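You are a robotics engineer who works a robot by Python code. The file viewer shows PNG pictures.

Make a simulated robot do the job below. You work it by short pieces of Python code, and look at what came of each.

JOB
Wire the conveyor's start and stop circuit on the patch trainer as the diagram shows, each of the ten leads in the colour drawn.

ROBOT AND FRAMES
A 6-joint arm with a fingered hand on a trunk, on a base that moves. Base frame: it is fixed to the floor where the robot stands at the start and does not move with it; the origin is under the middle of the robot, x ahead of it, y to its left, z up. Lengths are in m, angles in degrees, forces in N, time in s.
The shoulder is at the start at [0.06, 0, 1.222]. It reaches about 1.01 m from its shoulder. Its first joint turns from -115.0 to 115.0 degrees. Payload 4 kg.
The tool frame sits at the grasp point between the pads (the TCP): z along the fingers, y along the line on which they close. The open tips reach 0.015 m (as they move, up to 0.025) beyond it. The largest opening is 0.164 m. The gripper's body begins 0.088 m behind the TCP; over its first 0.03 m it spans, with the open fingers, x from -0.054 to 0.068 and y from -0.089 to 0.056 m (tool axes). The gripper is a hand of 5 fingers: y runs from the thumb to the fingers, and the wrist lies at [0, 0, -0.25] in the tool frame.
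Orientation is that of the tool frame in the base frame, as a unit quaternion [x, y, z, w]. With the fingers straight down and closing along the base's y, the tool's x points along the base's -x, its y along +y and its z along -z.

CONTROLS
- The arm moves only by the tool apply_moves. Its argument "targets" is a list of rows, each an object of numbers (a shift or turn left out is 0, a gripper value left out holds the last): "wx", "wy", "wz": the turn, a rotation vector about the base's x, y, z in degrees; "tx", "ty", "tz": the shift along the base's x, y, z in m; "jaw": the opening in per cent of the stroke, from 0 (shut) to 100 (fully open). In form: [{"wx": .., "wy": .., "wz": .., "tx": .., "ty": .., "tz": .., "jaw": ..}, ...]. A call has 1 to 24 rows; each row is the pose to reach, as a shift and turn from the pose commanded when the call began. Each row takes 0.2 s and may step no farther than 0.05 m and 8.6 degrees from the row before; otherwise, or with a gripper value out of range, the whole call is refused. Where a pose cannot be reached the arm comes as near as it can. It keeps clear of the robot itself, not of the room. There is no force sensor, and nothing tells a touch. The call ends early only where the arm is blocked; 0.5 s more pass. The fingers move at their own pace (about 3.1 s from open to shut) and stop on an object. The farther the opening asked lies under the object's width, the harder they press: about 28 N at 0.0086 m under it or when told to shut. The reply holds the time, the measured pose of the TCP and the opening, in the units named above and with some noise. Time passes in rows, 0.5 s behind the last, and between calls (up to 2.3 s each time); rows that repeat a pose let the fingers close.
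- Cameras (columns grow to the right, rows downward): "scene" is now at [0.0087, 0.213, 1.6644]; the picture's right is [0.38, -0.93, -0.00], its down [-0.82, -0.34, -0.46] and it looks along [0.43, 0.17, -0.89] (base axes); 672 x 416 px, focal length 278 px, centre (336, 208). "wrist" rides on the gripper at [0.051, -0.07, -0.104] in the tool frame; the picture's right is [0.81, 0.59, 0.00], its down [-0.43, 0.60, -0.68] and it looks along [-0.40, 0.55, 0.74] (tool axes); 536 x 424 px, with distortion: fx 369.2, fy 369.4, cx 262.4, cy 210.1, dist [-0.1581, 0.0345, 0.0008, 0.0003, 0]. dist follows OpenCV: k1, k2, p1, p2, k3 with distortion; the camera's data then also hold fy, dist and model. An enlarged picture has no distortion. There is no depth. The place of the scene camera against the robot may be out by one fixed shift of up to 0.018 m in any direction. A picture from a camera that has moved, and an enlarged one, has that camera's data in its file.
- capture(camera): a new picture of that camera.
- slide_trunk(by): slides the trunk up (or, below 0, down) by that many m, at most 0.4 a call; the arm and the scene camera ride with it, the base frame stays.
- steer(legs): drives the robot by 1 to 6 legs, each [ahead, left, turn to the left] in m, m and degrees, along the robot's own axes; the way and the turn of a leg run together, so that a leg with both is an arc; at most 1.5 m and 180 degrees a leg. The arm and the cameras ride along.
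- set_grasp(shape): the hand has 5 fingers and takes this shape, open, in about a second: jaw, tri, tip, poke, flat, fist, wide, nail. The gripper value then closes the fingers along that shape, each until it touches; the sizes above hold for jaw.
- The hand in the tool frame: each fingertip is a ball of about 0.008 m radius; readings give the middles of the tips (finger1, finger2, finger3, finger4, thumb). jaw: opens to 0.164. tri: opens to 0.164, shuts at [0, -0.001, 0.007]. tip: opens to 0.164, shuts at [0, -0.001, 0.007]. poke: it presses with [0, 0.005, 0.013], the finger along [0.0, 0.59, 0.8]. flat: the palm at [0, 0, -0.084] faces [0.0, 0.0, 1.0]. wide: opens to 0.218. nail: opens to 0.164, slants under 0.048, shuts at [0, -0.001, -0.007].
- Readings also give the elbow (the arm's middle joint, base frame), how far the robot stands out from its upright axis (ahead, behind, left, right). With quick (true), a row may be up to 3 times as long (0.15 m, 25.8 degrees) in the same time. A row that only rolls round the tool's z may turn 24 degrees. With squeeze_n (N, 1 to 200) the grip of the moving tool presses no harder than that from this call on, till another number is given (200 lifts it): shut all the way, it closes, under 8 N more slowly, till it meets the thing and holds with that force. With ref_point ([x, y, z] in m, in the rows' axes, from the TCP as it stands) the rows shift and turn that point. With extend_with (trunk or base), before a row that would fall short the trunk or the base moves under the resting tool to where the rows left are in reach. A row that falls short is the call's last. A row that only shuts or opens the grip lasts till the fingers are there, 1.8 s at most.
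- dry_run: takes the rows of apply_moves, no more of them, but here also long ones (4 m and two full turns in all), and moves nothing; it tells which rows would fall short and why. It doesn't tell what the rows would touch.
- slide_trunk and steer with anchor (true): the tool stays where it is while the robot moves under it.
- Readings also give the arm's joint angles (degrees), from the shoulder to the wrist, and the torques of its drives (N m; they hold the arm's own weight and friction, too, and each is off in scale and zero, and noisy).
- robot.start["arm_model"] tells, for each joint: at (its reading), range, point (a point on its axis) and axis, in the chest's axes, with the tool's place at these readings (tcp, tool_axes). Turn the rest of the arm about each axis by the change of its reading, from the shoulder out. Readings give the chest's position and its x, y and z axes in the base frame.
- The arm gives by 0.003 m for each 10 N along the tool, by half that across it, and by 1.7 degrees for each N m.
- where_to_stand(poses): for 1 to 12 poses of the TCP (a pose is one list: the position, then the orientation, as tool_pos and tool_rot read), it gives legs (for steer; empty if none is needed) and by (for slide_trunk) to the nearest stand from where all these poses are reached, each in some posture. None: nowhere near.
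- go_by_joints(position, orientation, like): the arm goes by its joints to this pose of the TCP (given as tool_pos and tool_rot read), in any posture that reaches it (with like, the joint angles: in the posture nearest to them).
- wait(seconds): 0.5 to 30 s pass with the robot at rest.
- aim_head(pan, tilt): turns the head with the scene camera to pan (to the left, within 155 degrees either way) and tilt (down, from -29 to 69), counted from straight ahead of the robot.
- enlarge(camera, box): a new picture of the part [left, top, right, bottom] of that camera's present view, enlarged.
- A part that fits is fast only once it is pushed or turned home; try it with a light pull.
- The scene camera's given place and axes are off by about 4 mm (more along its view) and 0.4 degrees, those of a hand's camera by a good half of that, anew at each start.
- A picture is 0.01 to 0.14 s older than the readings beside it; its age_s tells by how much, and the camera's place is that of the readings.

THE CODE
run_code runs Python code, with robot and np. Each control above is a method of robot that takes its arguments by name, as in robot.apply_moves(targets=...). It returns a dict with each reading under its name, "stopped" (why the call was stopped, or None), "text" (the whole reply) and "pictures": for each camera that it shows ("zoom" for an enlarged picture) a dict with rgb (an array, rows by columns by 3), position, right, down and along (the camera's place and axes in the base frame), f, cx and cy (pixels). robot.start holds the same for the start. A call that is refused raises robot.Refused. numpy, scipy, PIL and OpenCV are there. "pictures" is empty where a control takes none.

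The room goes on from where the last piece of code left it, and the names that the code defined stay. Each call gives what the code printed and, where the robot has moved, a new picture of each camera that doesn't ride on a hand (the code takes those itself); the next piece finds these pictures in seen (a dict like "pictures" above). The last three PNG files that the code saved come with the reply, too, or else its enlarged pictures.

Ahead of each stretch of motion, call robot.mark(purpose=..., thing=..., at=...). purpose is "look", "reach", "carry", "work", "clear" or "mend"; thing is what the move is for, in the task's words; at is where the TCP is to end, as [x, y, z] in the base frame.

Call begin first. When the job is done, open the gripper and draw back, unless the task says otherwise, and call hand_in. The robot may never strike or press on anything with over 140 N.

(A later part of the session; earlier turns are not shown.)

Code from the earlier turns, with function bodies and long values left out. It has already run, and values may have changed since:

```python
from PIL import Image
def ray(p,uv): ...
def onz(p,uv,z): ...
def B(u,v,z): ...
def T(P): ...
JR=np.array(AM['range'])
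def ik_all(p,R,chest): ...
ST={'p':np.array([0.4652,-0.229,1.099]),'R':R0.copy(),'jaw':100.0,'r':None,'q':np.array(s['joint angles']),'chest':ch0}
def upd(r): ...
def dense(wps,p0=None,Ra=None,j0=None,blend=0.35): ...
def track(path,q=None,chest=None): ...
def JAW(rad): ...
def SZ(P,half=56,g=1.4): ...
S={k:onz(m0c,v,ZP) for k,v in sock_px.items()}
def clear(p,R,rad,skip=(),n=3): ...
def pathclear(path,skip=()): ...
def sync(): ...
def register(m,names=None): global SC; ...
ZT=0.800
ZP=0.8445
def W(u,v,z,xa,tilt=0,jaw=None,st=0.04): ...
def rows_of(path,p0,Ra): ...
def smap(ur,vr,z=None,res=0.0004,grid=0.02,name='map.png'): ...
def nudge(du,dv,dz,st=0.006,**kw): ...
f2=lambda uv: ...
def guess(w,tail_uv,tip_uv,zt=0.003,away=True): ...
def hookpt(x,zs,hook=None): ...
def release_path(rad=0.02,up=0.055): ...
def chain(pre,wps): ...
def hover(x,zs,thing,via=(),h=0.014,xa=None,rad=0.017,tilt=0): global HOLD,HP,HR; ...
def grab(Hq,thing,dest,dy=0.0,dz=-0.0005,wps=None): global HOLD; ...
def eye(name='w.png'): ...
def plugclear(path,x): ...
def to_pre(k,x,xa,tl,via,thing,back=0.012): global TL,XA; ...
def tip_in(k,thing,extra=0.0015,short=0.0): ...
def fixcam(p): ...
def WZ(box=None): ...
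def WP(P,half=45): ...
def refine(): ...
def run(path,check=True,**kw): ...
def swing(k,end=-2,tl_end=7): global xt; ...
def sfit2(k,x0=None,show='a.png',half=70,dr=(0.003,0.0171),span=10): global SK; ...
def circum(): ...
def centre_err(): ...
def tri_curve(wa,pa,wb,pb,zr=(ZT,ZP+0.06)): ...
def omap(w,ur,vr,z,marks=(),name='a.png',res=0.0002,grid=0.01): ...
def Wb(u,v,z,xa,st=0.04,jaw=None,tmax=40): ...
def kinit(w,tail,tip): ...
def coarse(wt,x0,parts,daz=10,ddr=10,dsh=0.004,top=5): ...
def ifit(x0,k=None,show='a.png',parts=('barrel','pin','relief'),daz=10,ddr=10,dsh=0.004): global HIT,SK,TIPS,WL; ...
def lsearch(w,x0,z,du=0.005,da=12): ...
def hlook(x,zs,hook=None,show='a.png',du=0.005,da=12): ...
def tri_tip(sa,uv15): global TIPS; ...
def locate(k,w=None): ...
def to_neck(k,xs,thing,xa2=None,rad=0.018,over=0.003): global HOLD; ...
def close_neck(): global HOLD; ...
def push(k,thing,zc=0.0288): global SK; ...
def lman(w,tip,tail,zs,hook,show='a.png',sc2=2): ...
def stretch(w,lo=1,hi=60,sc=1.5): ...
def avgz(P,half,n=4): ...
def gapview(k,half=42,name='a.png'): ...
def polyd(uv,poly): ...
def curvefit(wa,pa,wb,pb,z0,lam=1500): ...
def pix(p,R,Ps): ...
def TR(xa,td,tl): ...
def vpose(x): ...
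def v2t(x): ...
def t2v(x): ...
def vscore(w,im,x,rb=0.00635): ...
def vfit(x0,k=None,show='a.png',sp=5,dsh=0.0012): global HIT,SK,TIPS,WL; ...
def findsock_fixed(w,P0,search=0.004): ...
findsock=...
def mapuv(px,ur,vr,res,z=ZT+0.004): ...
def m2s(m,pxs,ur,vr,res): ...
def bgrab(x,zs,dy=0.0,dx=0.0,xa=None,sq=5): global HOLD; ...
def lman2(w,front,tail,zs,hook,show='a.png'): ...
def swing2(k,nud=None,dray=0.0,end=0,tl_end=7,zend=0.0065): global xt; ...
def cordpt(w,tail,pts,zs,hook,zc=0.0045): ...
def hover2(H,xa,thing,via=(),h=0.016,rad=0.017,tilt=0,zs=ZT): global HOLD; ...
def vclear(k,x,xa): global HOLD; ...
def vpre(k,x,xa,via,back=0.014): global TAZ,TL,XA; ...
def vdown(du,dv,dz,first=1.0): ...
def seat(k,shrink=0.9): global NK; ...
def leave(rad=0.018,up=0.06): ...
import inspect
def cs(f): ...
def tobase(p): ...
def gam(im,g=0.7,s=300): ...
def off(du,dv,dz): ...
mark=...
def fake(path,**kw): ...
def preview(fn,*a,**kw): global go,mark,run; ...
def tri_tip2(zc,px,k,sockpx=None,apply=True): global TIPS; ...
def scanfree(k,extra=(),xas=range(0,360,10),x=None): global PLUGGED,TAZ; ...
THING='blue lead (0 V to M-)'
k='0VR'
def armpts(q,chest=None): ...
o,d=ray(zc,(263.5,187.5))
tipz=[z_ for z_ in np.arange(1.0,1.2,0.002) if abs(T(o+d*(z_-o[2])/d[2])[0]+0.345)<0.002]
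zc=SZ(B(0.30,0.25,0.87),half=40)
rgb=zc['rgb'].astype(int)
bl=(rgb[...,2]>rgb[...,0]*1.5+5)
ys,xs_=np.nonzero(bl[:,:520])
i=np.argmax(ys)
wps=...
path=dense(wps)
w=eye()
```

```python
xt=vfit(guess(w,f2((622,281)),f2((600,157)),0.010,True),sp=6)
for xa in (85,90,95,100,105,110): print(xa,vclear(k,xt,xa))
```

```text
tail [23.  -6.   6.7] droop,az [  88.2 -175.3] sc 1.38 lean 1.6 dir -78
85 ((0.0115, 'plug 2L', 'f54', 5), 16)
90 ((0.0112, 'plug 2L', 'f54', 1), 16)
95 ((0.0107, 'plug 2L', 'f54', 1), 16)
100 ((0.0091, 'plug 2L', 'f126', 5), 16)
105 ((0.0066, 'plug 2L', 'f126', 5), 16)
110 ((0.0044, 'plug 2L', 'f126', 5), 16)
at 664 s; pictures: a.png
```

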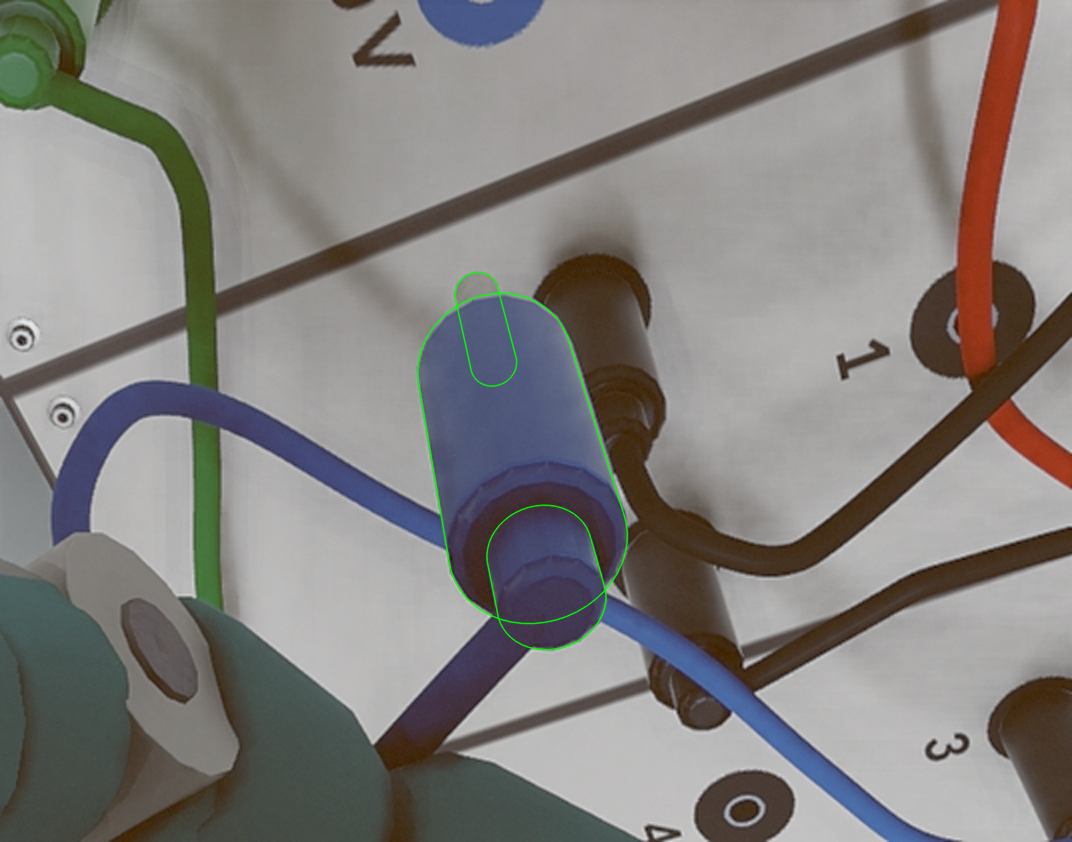

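```python
vpre(k,xt,97,[])
xt=vfit(xt,k)
zc=SZ(S[k]+np.array([0,0,0.025]),half=24); Image.fromarray(gam(zc['rgb'])).save('b.png')
```

```text
4 [ 0.031 -0.059  0.918] [((0.0286, 'plug PEL', 'tip270'), 3), ((0.0408, 'plug PEL', 'tip270'), 2)] [(0.0128, 'box', 3), (0.0274, 'box', 2)] (np.float64(7.651623468560928), np.float64(14.982079697444505))
t 665.4 err mm [-1.7  1.4 -1.5] deg 0.18 w 0.0001 q [-10  25 131   0  24  94]
tail [22.9 -6.   6.7] droop,az [ 86.5 -29.2] sc 1.40 lean 3.4 dir 124
 sock off [-2.  -0.1] r 8.05 ok 0.56 | tip-sock [-7.   7.3 13.3] ray hit-sock [-2.   6.1] tcp-sock [  3.5 -17.3  71.9]
at 670 s; pictures: scene, a.png, b.png
```

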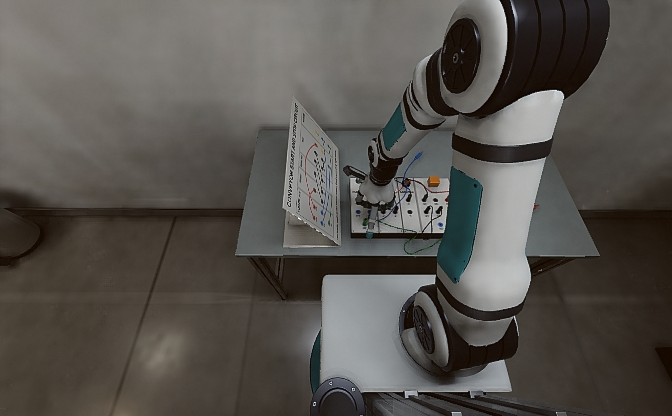

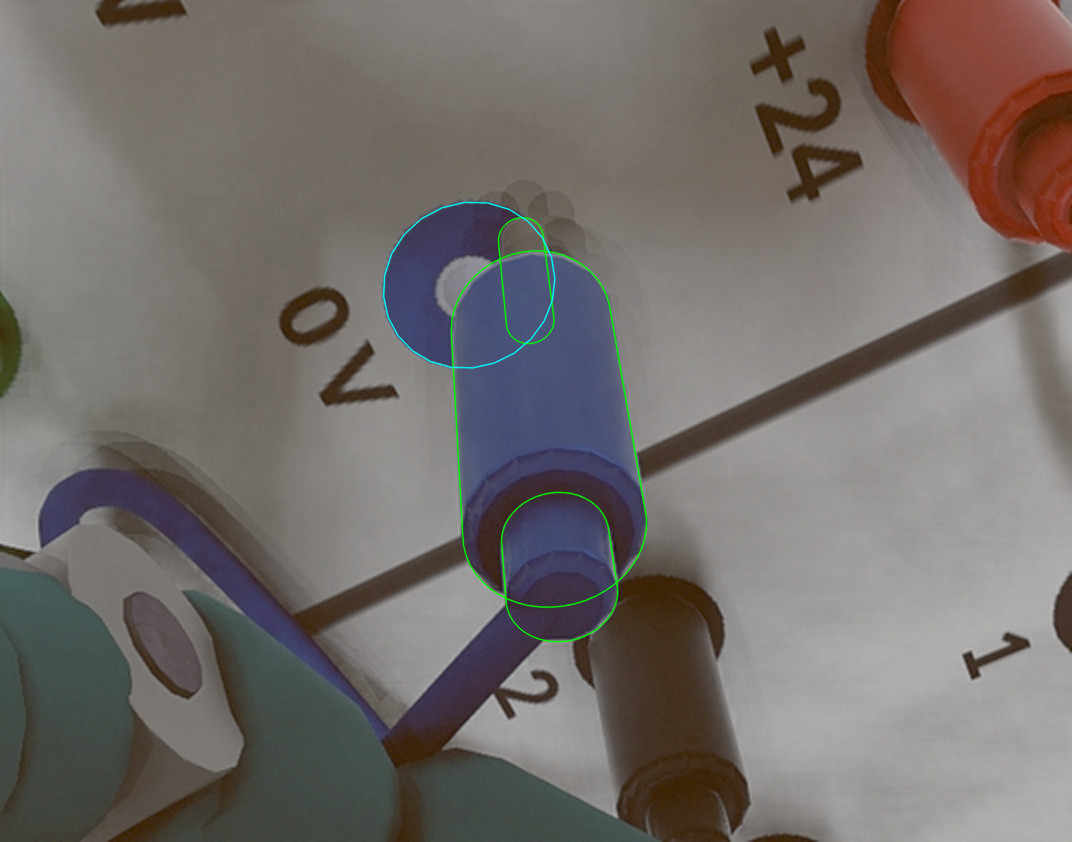

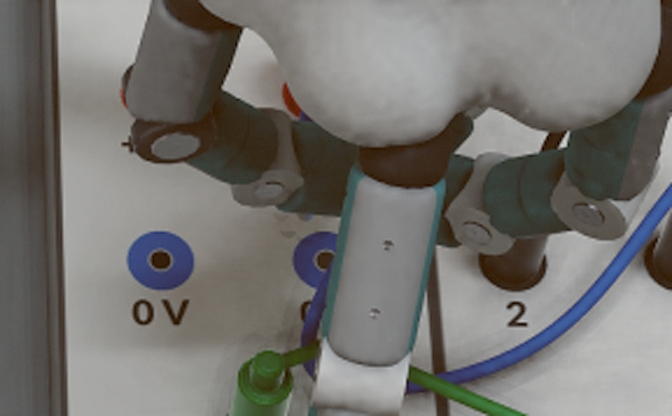

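```python
for i in range(3):
    xt=vfit(xt,k,sp=4)
```

```text
tail [23.2 -6.3  6.3] droop,az [  88.9 -163.1] sc 1.40 lean 1.1 dir -92
 sock off [-1.9 -0.1] r 8.09 ok 0.69 | tip-sock [-5.7  3.9 13.7] ray hit-sock [-0.5  2.4] tcp-sock [  3.4 -17.4  71.9]
tail [23.1 -6.4  6.2] droop,az [  88.9 -164.9] sc 1.41 lean 1.0 dir -90
 sock off [-1.9 -0.1] r 8.08 ok 0.69 | tip-sock [-5.7  3.9 13.8] ray hit-sock [-0.5  2.5] tcp-sock [  3.5 -17.4  71.9]
tail [23.2 -6.3  6.2] droop,az [  88.9 -165.3] sc 1.40 lean 1.0 dir -89
 sock off [-1.9 -0.1] r 8.08 ok 0.69 | tip-sock [-5.7  3.9 13.7] ray hit-sock [-0.4  2.5] tcp-sock [  3.5 -17.4  71.9]
at 670 s; pictures: a.png
```

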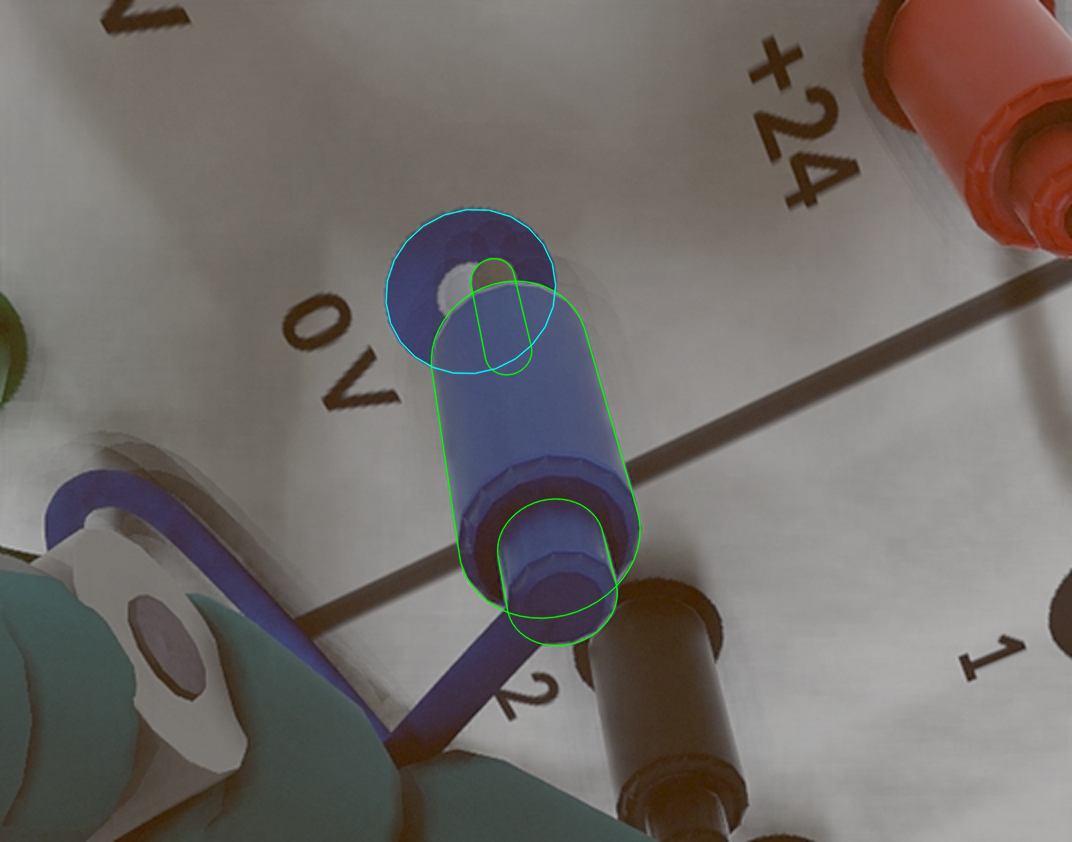

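```python
tip_in(k,THING,extra=0,short=0.001)
xt=vfit(xt,k,sp=4)
```

```text
move [  5.7  -2.9 -12.2]
t 671.1 err mm [ 0.5  1.5 -1.1] deg 0.20 w 0.0001 q [-10  27 132   0  21  93]
tail [23.4 -5.4  5.7] droop,az [88. 33.] sc 1.31 lean 2.2 dir 60
 sock off [-0.7  0.5] r 8.10 ok 0.72 | tip-sock [2.9 3.4 2.5] ray hit-sock [3.3 3.3] tcp-sock [ 10.1 -20.8  60.2]
at 671 s; pictures: scene, a.png
```

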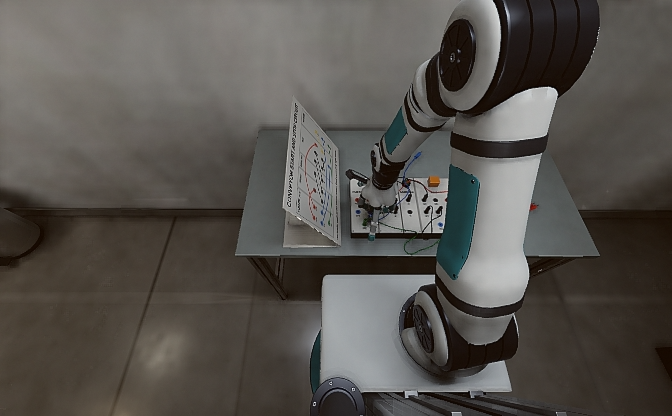

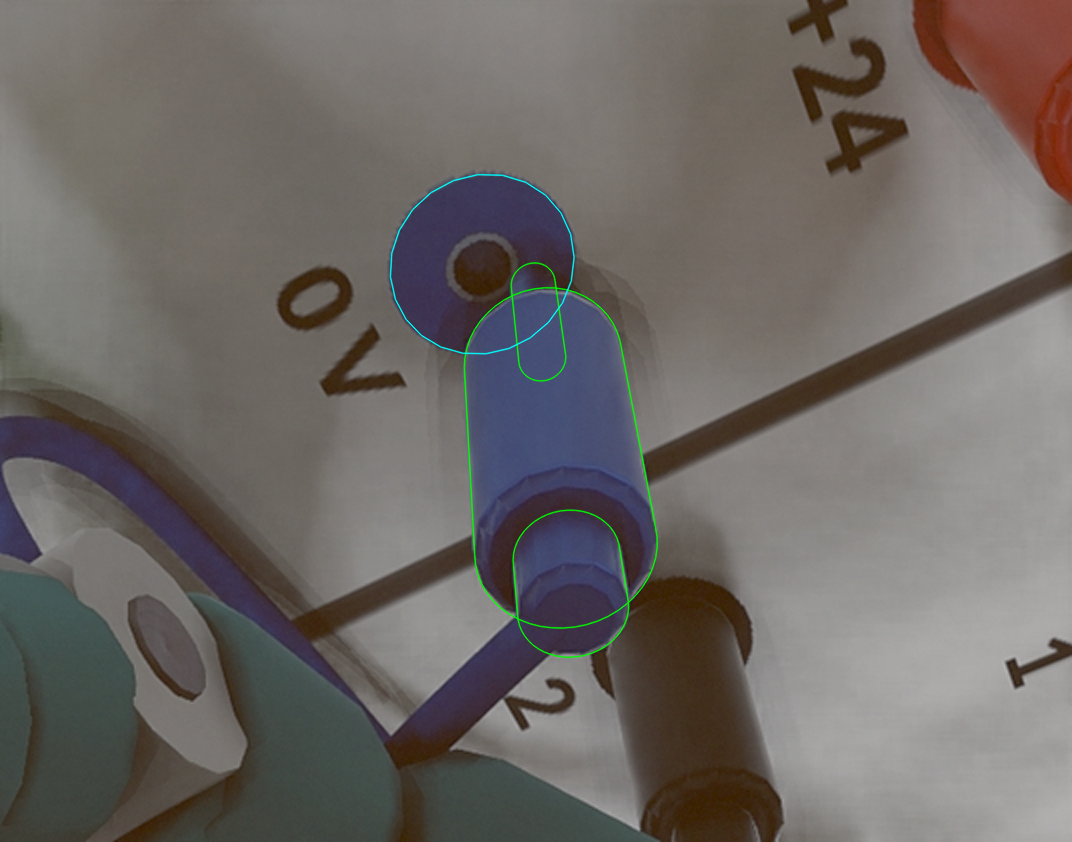

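```python
xt=vfit(xt,k,sp=4)
zc=SZ(S[k]+np.array([0,0,0.012]),half=16); Image.fromarray(gam(zc['rgb'])).save('b.png')
```

```text
tail [23.4 -5.5  5.6] droop,az [88.  31.9] sc 1.32 lean 2.1 dir 61
 sock off [-0.7  0.5] r 8.11 ok 0.72 | tip-sock [2.8 3.4 2.5] ray hit-sock [3.2 3.3] tcp-sock [ 10.1 -20.8  60.2]
at 671 s; pictures: a.png, b.png
```

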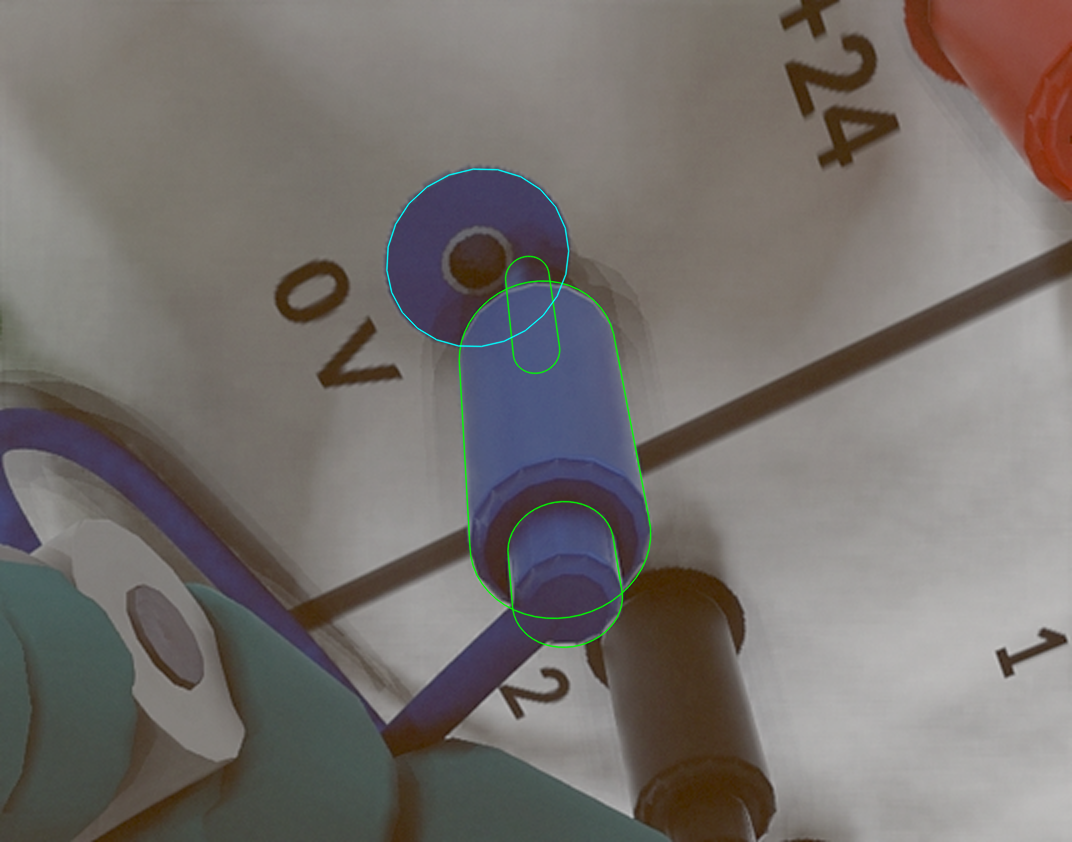

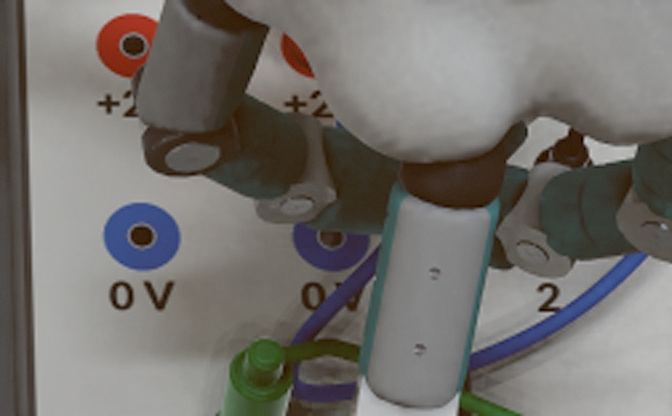

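```python
mark('work',THING,ST['p']); nudge(-1.1,-0.9,1.5,st=0.003)
```

```text
t 671.8 err mm [ 0.3  1.8 -2.3] deg 0.19 w 0.0001 q [-10  27 132   0  22  93]
at 673 s; pictures: scene
```

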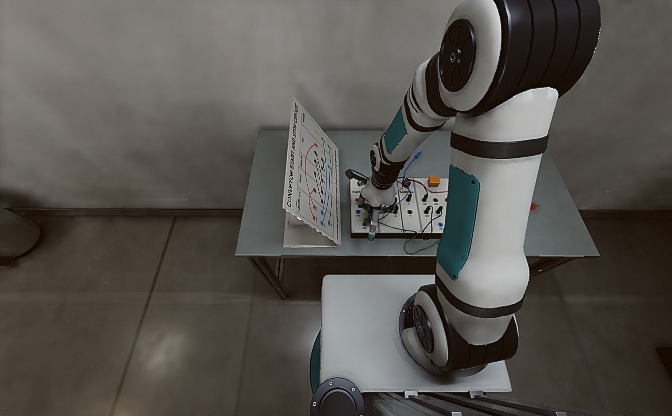

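```python
xt=vfit(xt,k,sp=4); xt=vfit(xt,k,sp=3)
```

```text
tail [22.8 -5.7  7.5] droop,az [ 88.  -91.8] sc 1.38 lean 1.9 dir -172
 sock off [-1.6  0.3] r 8.07 ok 0.67 | tip-sock [-0.5  0.5  1. ] ray hit-sock [-0.7  0.6] tcp-sock [  9.7 -21.2  60.4]
tail [22.8 -5.7  7.6] droop,az [ 87.9 -91.9] sc 1.37 lean 1.9 dir -172
 sock off [-1.5  0.3] r 8.08 ok 0.67 | tip-sock [-0.5  0.5  0.9] ray hit-sock [-0.7  0.6] tcp-sock [  9.7 -21.2  60.4]
at 675 s; pictures: a.png
```

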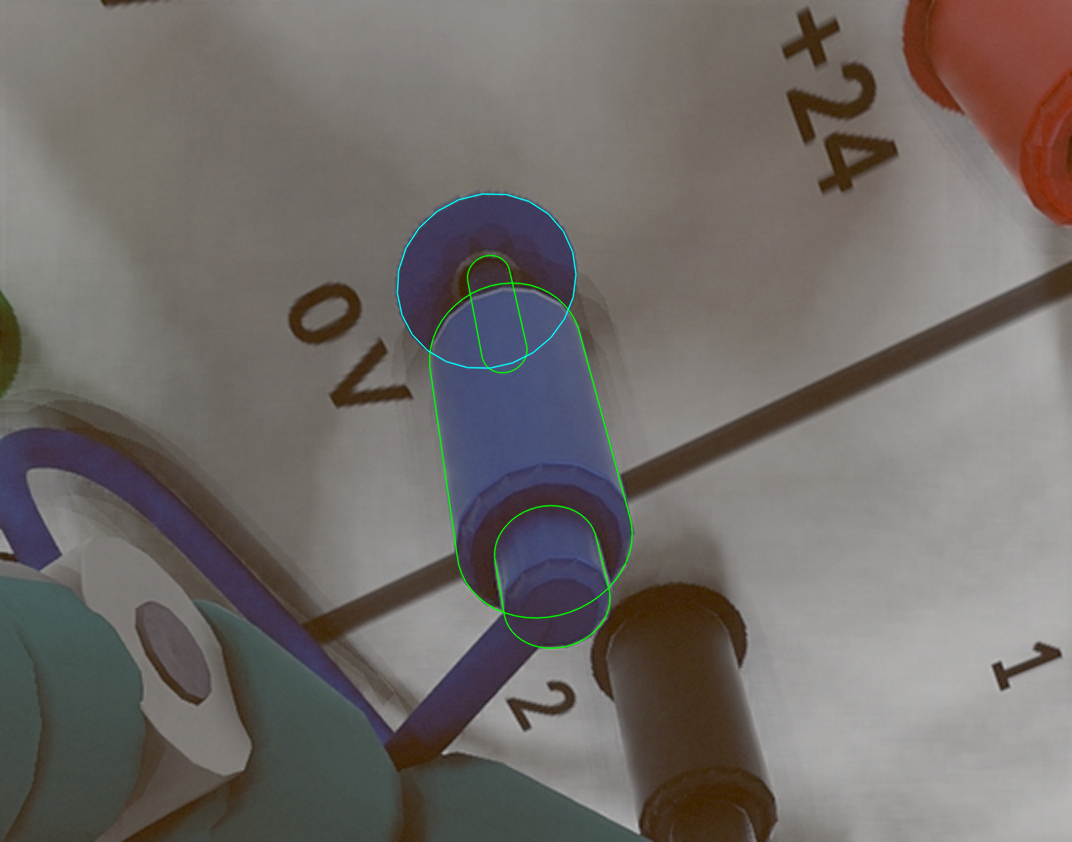

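```python
vdown(-0.8,0,10)
xs=sfit2(k,dr=(0.001,0.012))
zc=SZ(S[k]+np.array([0,0,0.015]),half=24); Image.fromarray(gam(zc['rgb'])).save('b.png')
```

```text
t 676.0 err mm [0.3 0.8 0.2] deg 0.17 w 0.0001 q [-10  28 132   0  20  93]
depth 3.9 lean [ 1.1 -0.7] sc 1.48 r 8.10 ok 0.65 | rear-sock [-0.9  0.6 42.1] tcp-sock [  8.3 -21.9  53. ] neck in tool [23.5 -6.5  7.2]
at 676 s; pictures: scene, a.png, b.png
```

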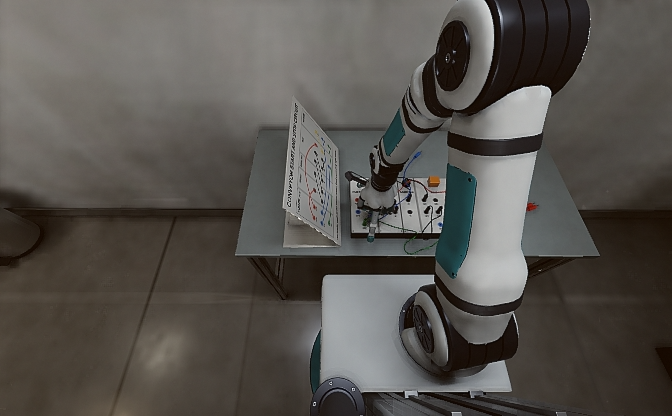

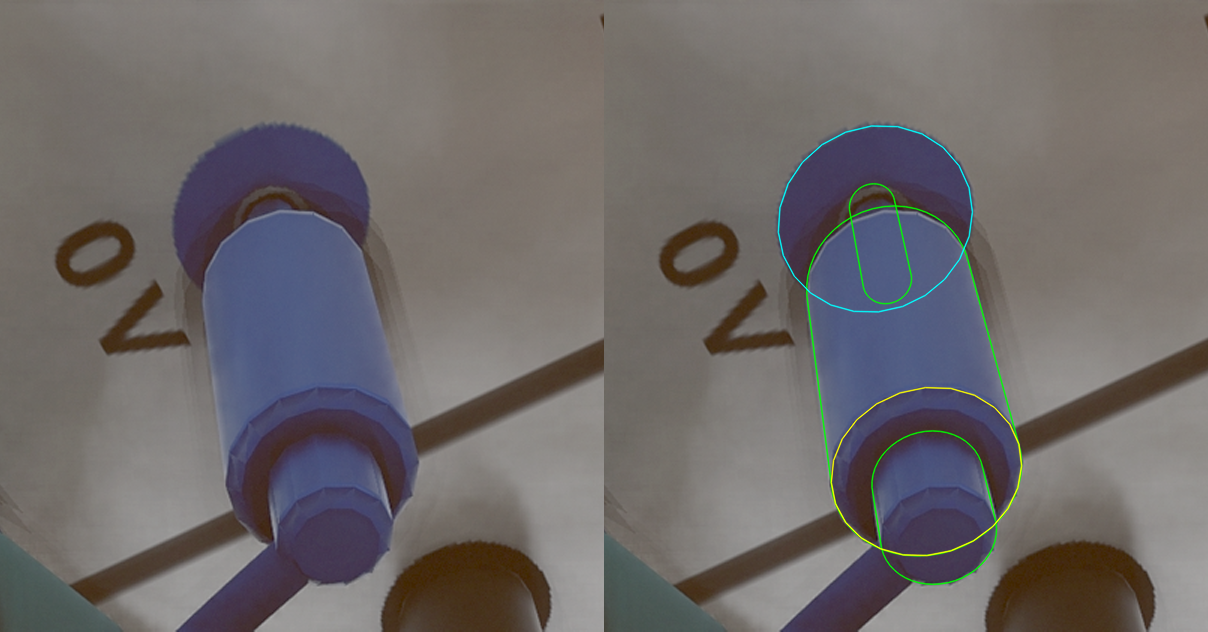

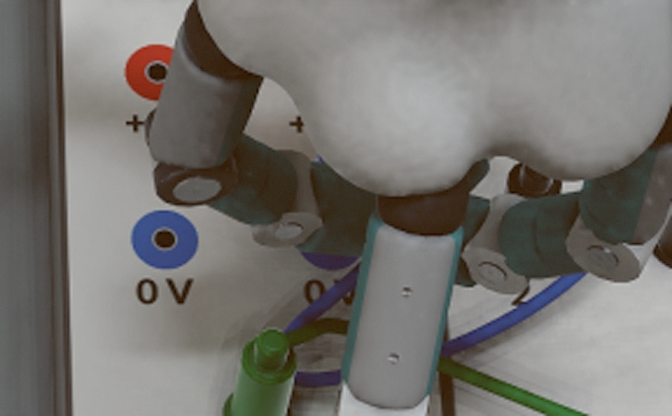

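```python
to_neck(k,xs,THING,over=-0.001)
xs=sfit2(k,dr=(0.002,0.006))
w=eye()
```

```text
t 677.5 err mm [ 1.4  1.4 -1.8] deg 0.18 w 0.0187 q [-10  31 128   0  21  94]
depth 1.9 lean [-0.7 -6.4] sc 0.78 r 8.54 ok 0.29 | rear-sock [ 0.6  5.3 43.8] tcp-sock [ 1.5 -0.7 44.8] neck in tool [ 6.5 -0.1 -2.6]
at 678 s; pictures: scene, a.png, w.png
```

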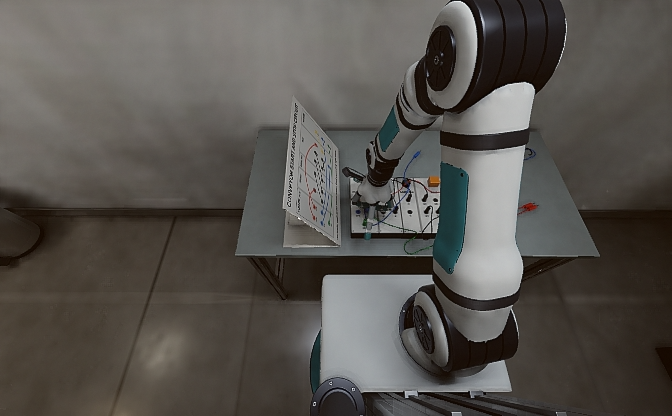

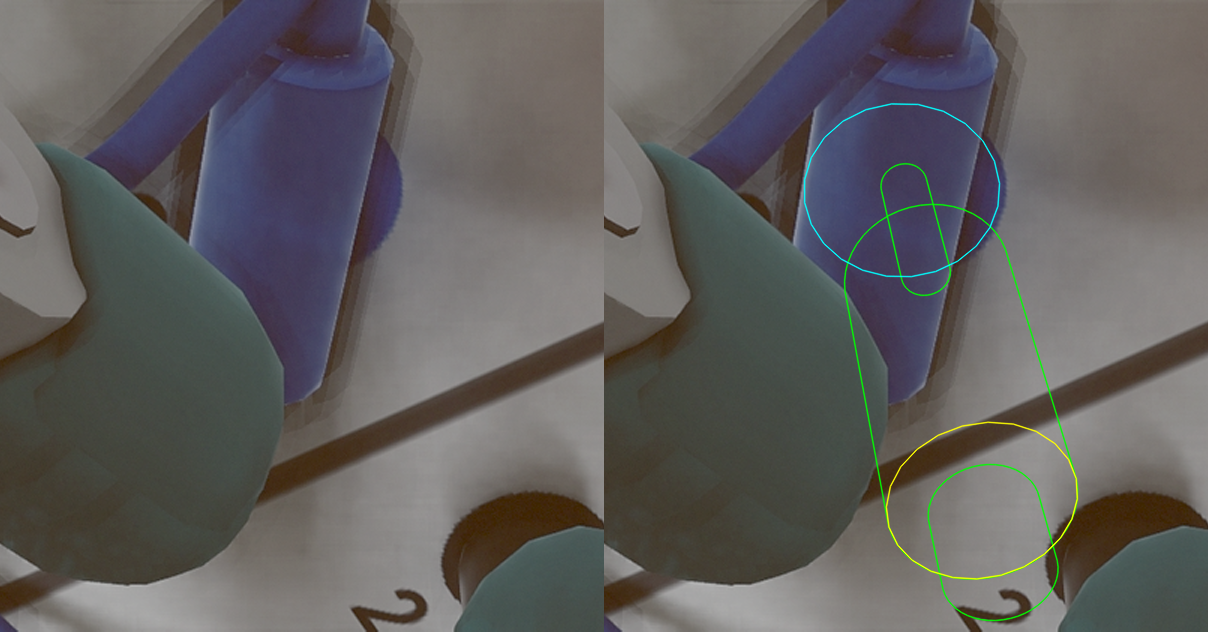

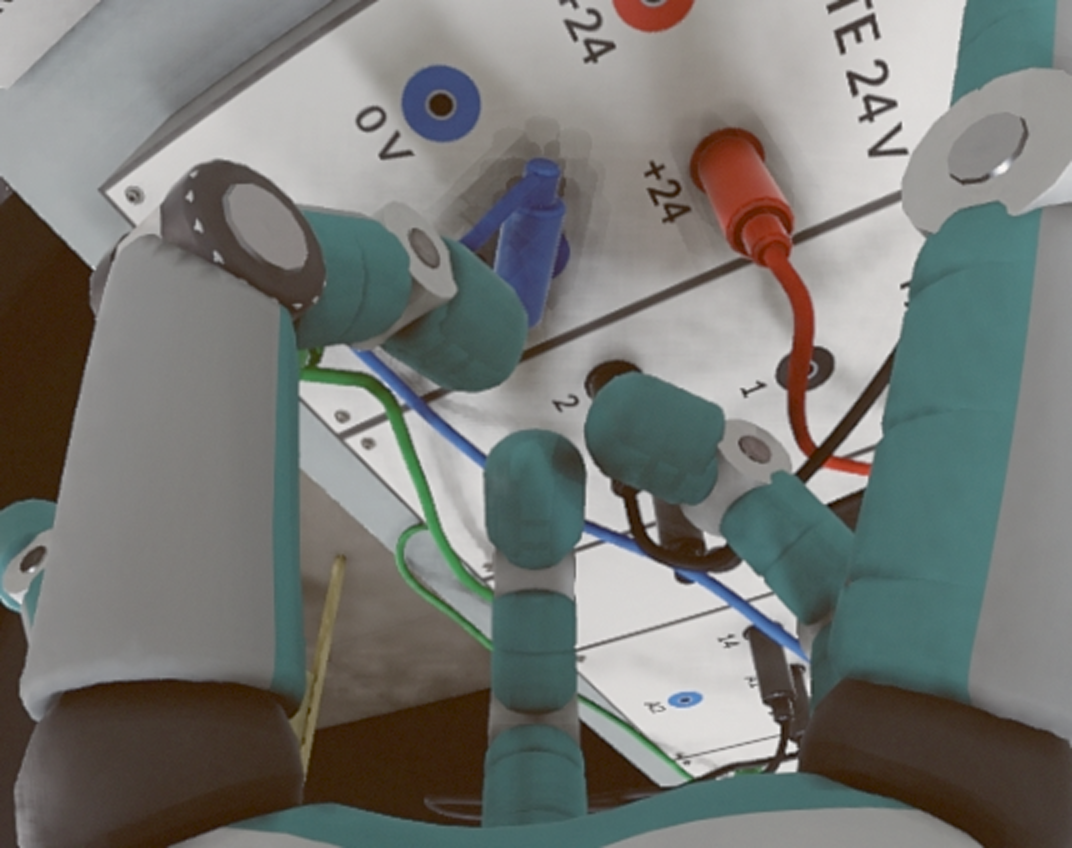

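```python
w=WZ(); Image.fromarray(gam(w['rgb'],0.8,280)).resize((1072,848),Image.BICUBIC).save('w.png')
m=smap((-0.06,0.32),(-0.2,0.3),z=0.85,res=0.0005)
o=omap(w,(-0.04,0.12),(-0.12,0.04),ZP+0.006)
```

```text
at 678 s; pictures: w.png, map.png, a.png
```

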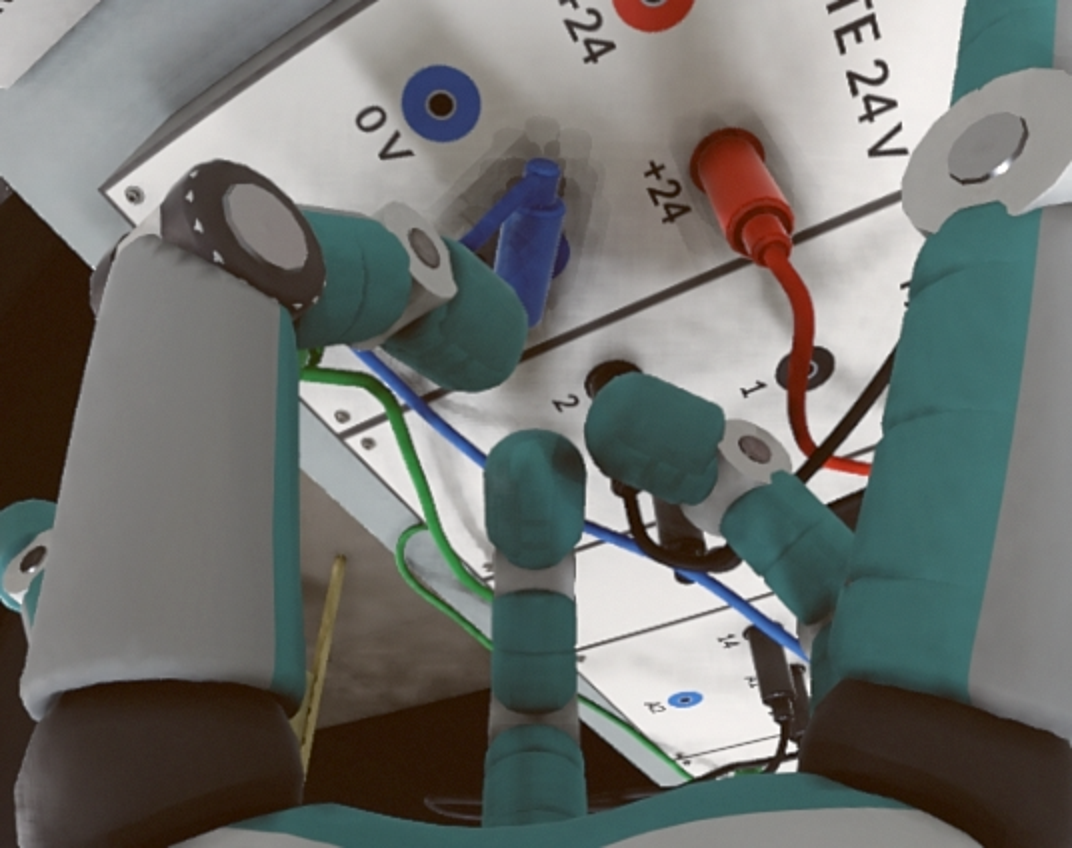

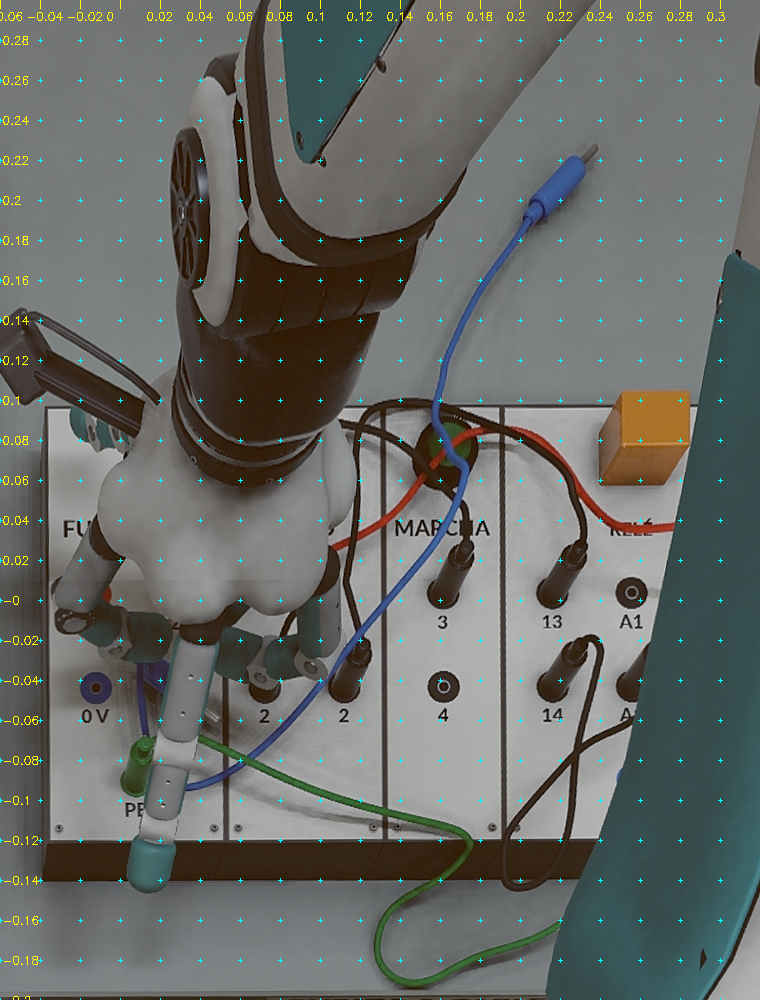

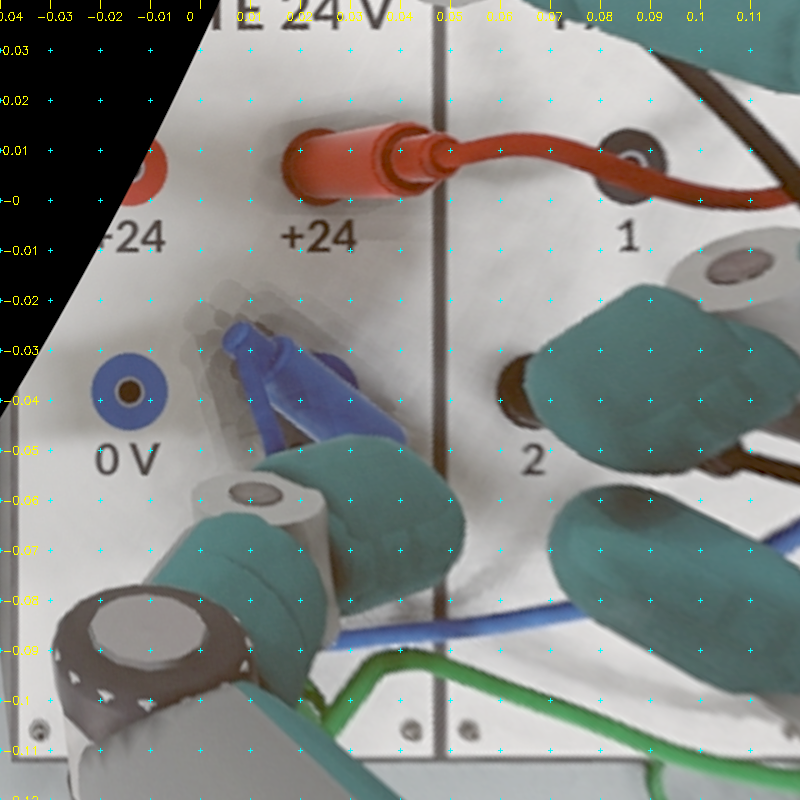

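```python
m=smap((0.13,0.30),(0.12,0.30),z=0.805,res=0.0002,grid=0.01)
ch=(ST['chest'][0]+np.array([0,0,0.2]),ST['chest'][1])
old=ST['chest']; ST['chest']=ch
try:
    for (u_,v_,z_,xa) in [(0.06,-0.03,1.36,120),(0.06,-0.03,1.5,140),(0.15,0.1,1.5,160),(0.28,0.26,1.5,185),(0.28,0.26,1.37,185)]:
        e=Wb(u_,v_,z_,xa); tl=np.degrees(np.arccos(-e[1][2,2])); so=ik_all(e[0],e[1],ST['chest'])
        print((u_,v_,z_),'tilt %.0f'%tl, [np.round(q_).tolist() for q_ in so][:1])
finally: ST['chest']=old
for (u_,v_,z_,xa) in [(0.08,0.0,1.3,120),(0.06,-0.03,1.36,120),(0.06,-0.03,1.5,140),(0.15,0.1,1.5,160),(0.28,0.26,1.5,185)]:
    try:
        e=Wb(u_,v_,z_,xa); tl=np.degrees(np.arccos(-e[1][2,2])); so=ik_all(e[0],e[1],ST['chest'])
        print((u_,v_,z_),'tilt %.0f'%tl, [np.round(q_).tolist() for q_ in so][:1])
    except Exception as ex_: print(ex_)
print(JR)
```

```text
(0.06, -0.03, 1.36) tilt 0 [[-5.0, -1.0, 0.0, 120.0, 0.0, 61.0, 66.0]]
(0.06, -0.03, 1.5) tilt 8 [[-5.0, -12.0, 0.0, 111.0, 0.0, 73.0, 46.0]]
(0.15, 0.1, 1.5) tilt 14 [[6.0, 5.0, 0.0, 94.0, 0.0, 67.0, 15.0]]
(0.28, 0.26, 1.5) tilt 22 [[15.0, 32.0, 0.0, 59.0, 0.0, 67.0, -20.0]]
(0.28, 0.26, 1.37) tilt 12 [[15.0, 41.0, 0.0, 61.0, 0.0, 66.0, -20.0]]
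(0.08, 0.0, 1.3) tilt 10 [[-2.0, -8.0, 0.0, 108.0, 0.0, 70.0, 63.0]]
(0.06, -0.03, 1.36) tilt 12 [[-5.0, -14.0, 0.0, 105.0, 0.0, 77.0, 66.0]]
(0.06, -0.03, 1.5) tilt 26 [[-5.0, -19.0, 0.0, 91.0, 0.0, 81.0, 46.0]]
(0.15, 0.1, 1.5) tilt 36 [[6.0, -6.0, 0.0, 83.0, 0.0, 67.0, 15.0]]
(0.28, 0.26, 1.5) tilt 40 [[15.0, 26.0, 0.0, 45.0, 0.0, 69.0, -20.0]]
[[-112.  112.]
 [ -18.  155.]
 [   0.    0.]
 [   2.  147.]
 [-164.  164.]
 [ -81.   81.]
 [-172.  172.]]
at 678 s; pictures: map.png
```

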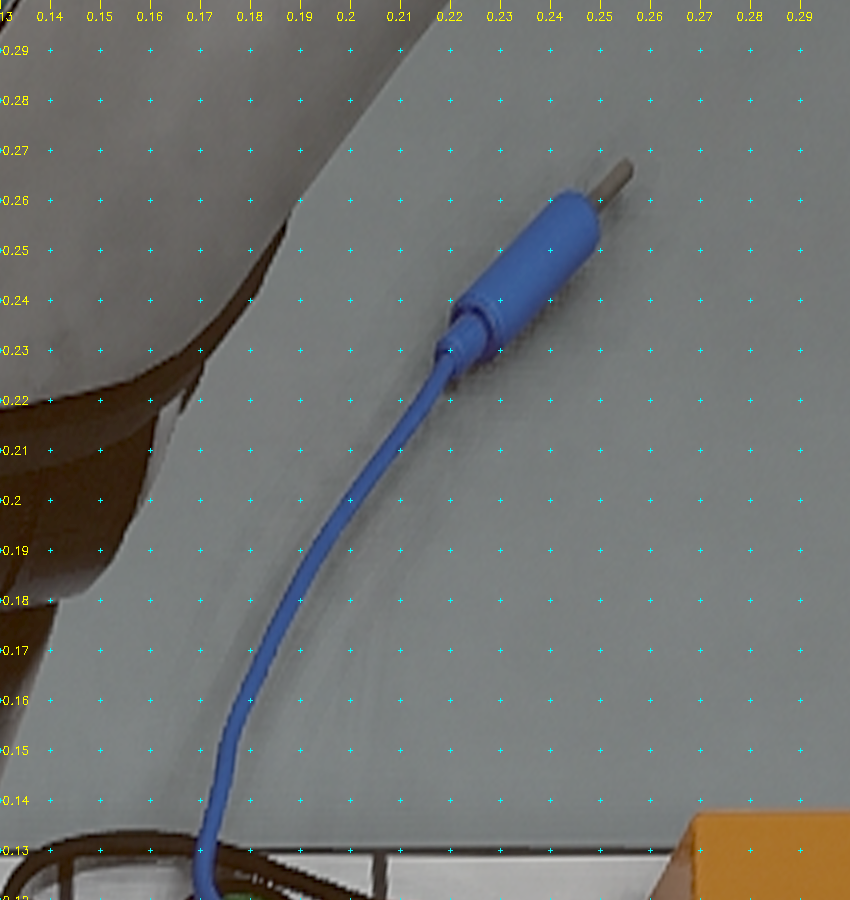

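```python
HOLD=False
pT=T(ST['p'])
path=dense([W(pT[0],pT[1],0.92,97,0,JAW(0.016),0.015),W(0.05,-0.01,0.975,90,0,None,0.035),W(0.17,0.16,0.965,62,0,None,0.04),W(0.2075,0.2105,0.875,53,0,None,0.035),W(0.2075,0.2105,0.818,53,0,None,0.018)])
print(len(path),track(path)[1:],pathclear(path[2:],skip=('bench',)), clear(*W(0.2075,0.2105,0.803,53)[:2],0.017,skip=('bench',)))
mark('mend',THING,path[-1][0]); run(path)
w=WZ(); Image.fromarray(gam(w['rgb'],0.8,280)).resize((1072,848),Image.BICUBIC).save('w.png')
m=smap((-0.05,0.22),(-0.14,0.12),z=0.85,res=0.0003)
```

```text
16 (np.float64(6.9574631702146235), np.float64(19.04560264753573)) [((0.0334, 'box', 'tip198'), 12), ((0.0334, 'box', 'tip198'), 13)] [(0.0334, 'box', 'tip198'), (0.0556, 'paro', 'tip198'), (0.0568, 'relay', 'f126')]
t 682.0 err mm [ 2.  -0.6  0.2] deg 0.39 w 0.0153 q [ 10  66  69   0  45 117]
at 682 s; pictures: scene, w.png, map.png
```

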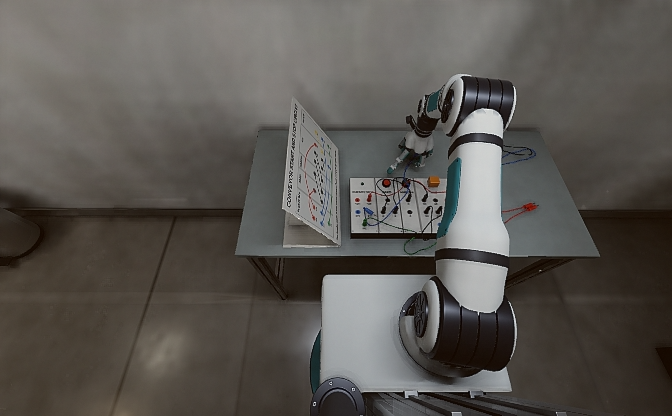

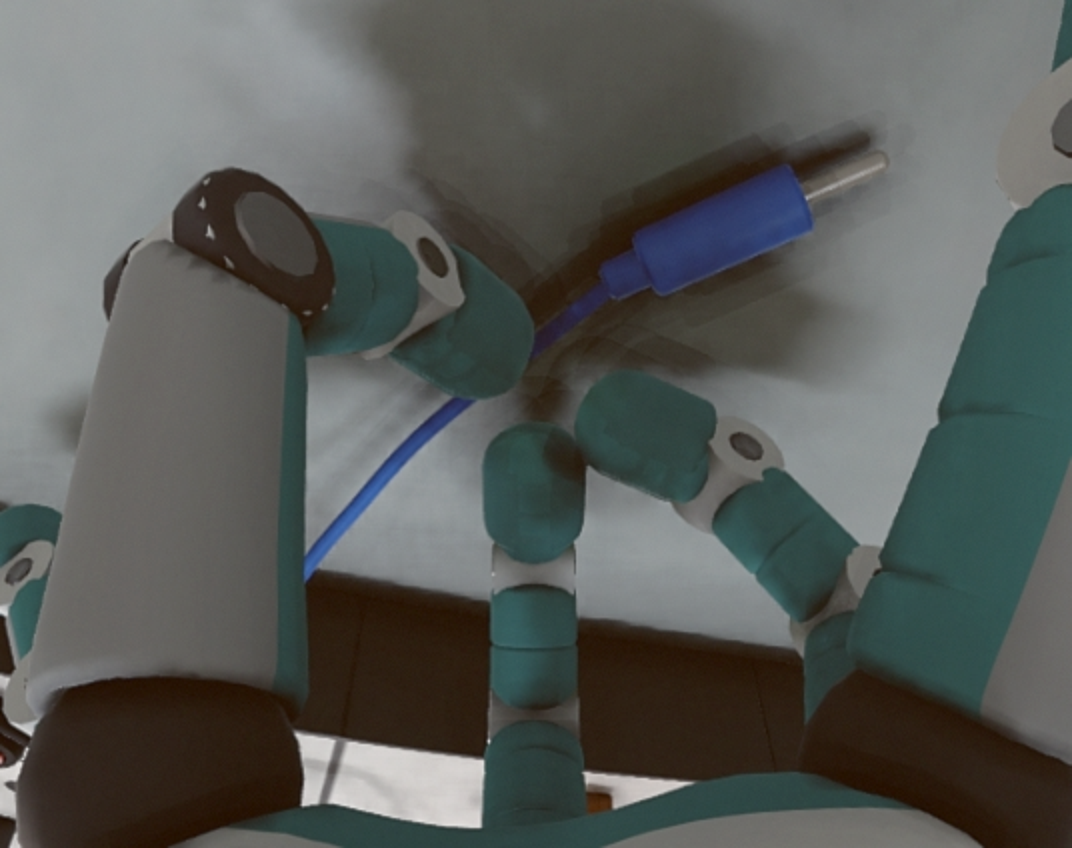

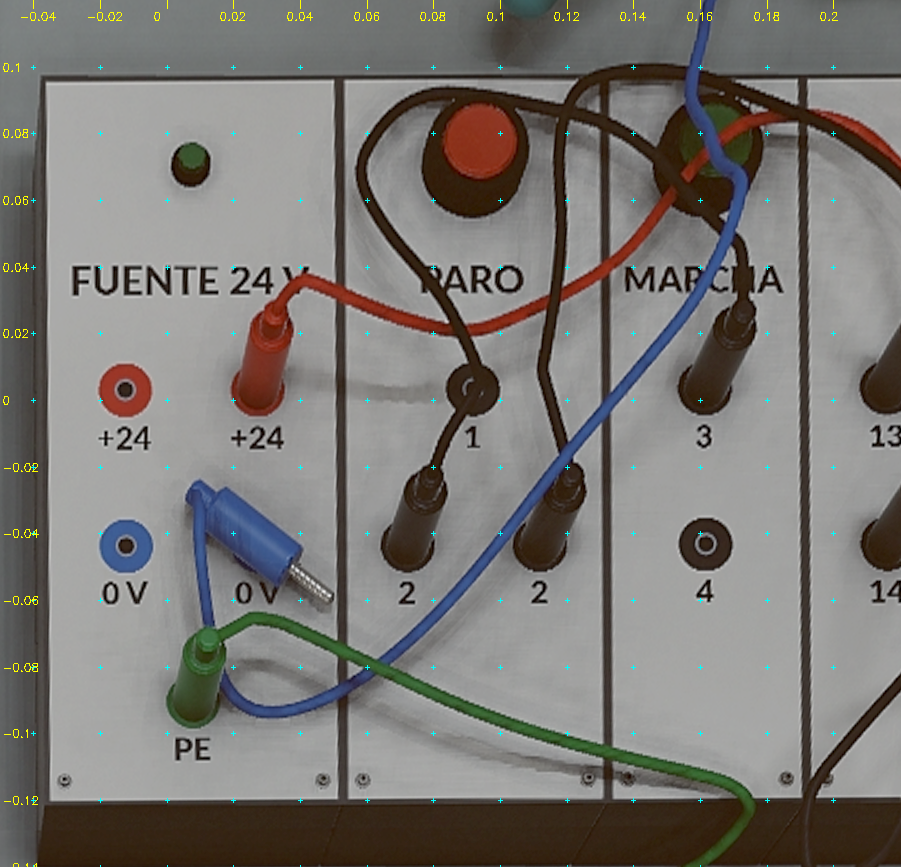

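```python
xg,Hq=lman(w,(886,158),(606,280),ZT,0.0305)
H,a=cordpt(w,(606,282),[(570,318),(533,350),(460,402),(410,447)],ZT,0.0305,zc=0.006)
wps=[W(0.20,0.195,0.93,58,0,None,0.025),Wb(0.16,0.13,1.07,80,st=0.035),Wb(0.10,0.04,1.22,110,st=0.035),Wb(0.075,0.005,1.30,125,st=0.025)]
pth=dense(wps,p0=B(0.208,0.21,0.843)); qs,mx,mg=track(pth); print(mx,mg,np.round(qs[-1]),pathclear(pth,skip=('bench',)))
d=robot.dry_run(targets=rows_of([pth[len(pth)//2],pth[-1]],ST['p'],ST['R'])); print(d['text'][:400])
```

```text
len 52.7
plug [ 0.2327  0.2447 46.1209] [ 0.2328  0.2445 47.0678] sc 0.55 hook in tool [-4.  -6.9 15.3] rear in tool [26.4 -3.7 12. ]
hook [0.2084 0.2072 0.803 ] cord dir 61 s [ 8. 18. 29. 49. 67.] in tool [-2.9  0.8 15.2]
5.5853295778504375 10.313458137438918 [ -3.  -8.   0. 107.   0.  70.  58.] [((0.0381, 'box', 'tip198'), 0), ((0.0492, 'paro', 'tip198'), 1)]
every row is in reach
fingertips at the last pose, as now bent (base frame): [[0.613, 0.517, 1.324], [0.599, 0.404, 1.309], [0.589, 0.389, 1.306], [0.492, 0.33, 1.29], [0.57, 0.413, 1.305]]
at 682 s; pictures: scene, a.png
```

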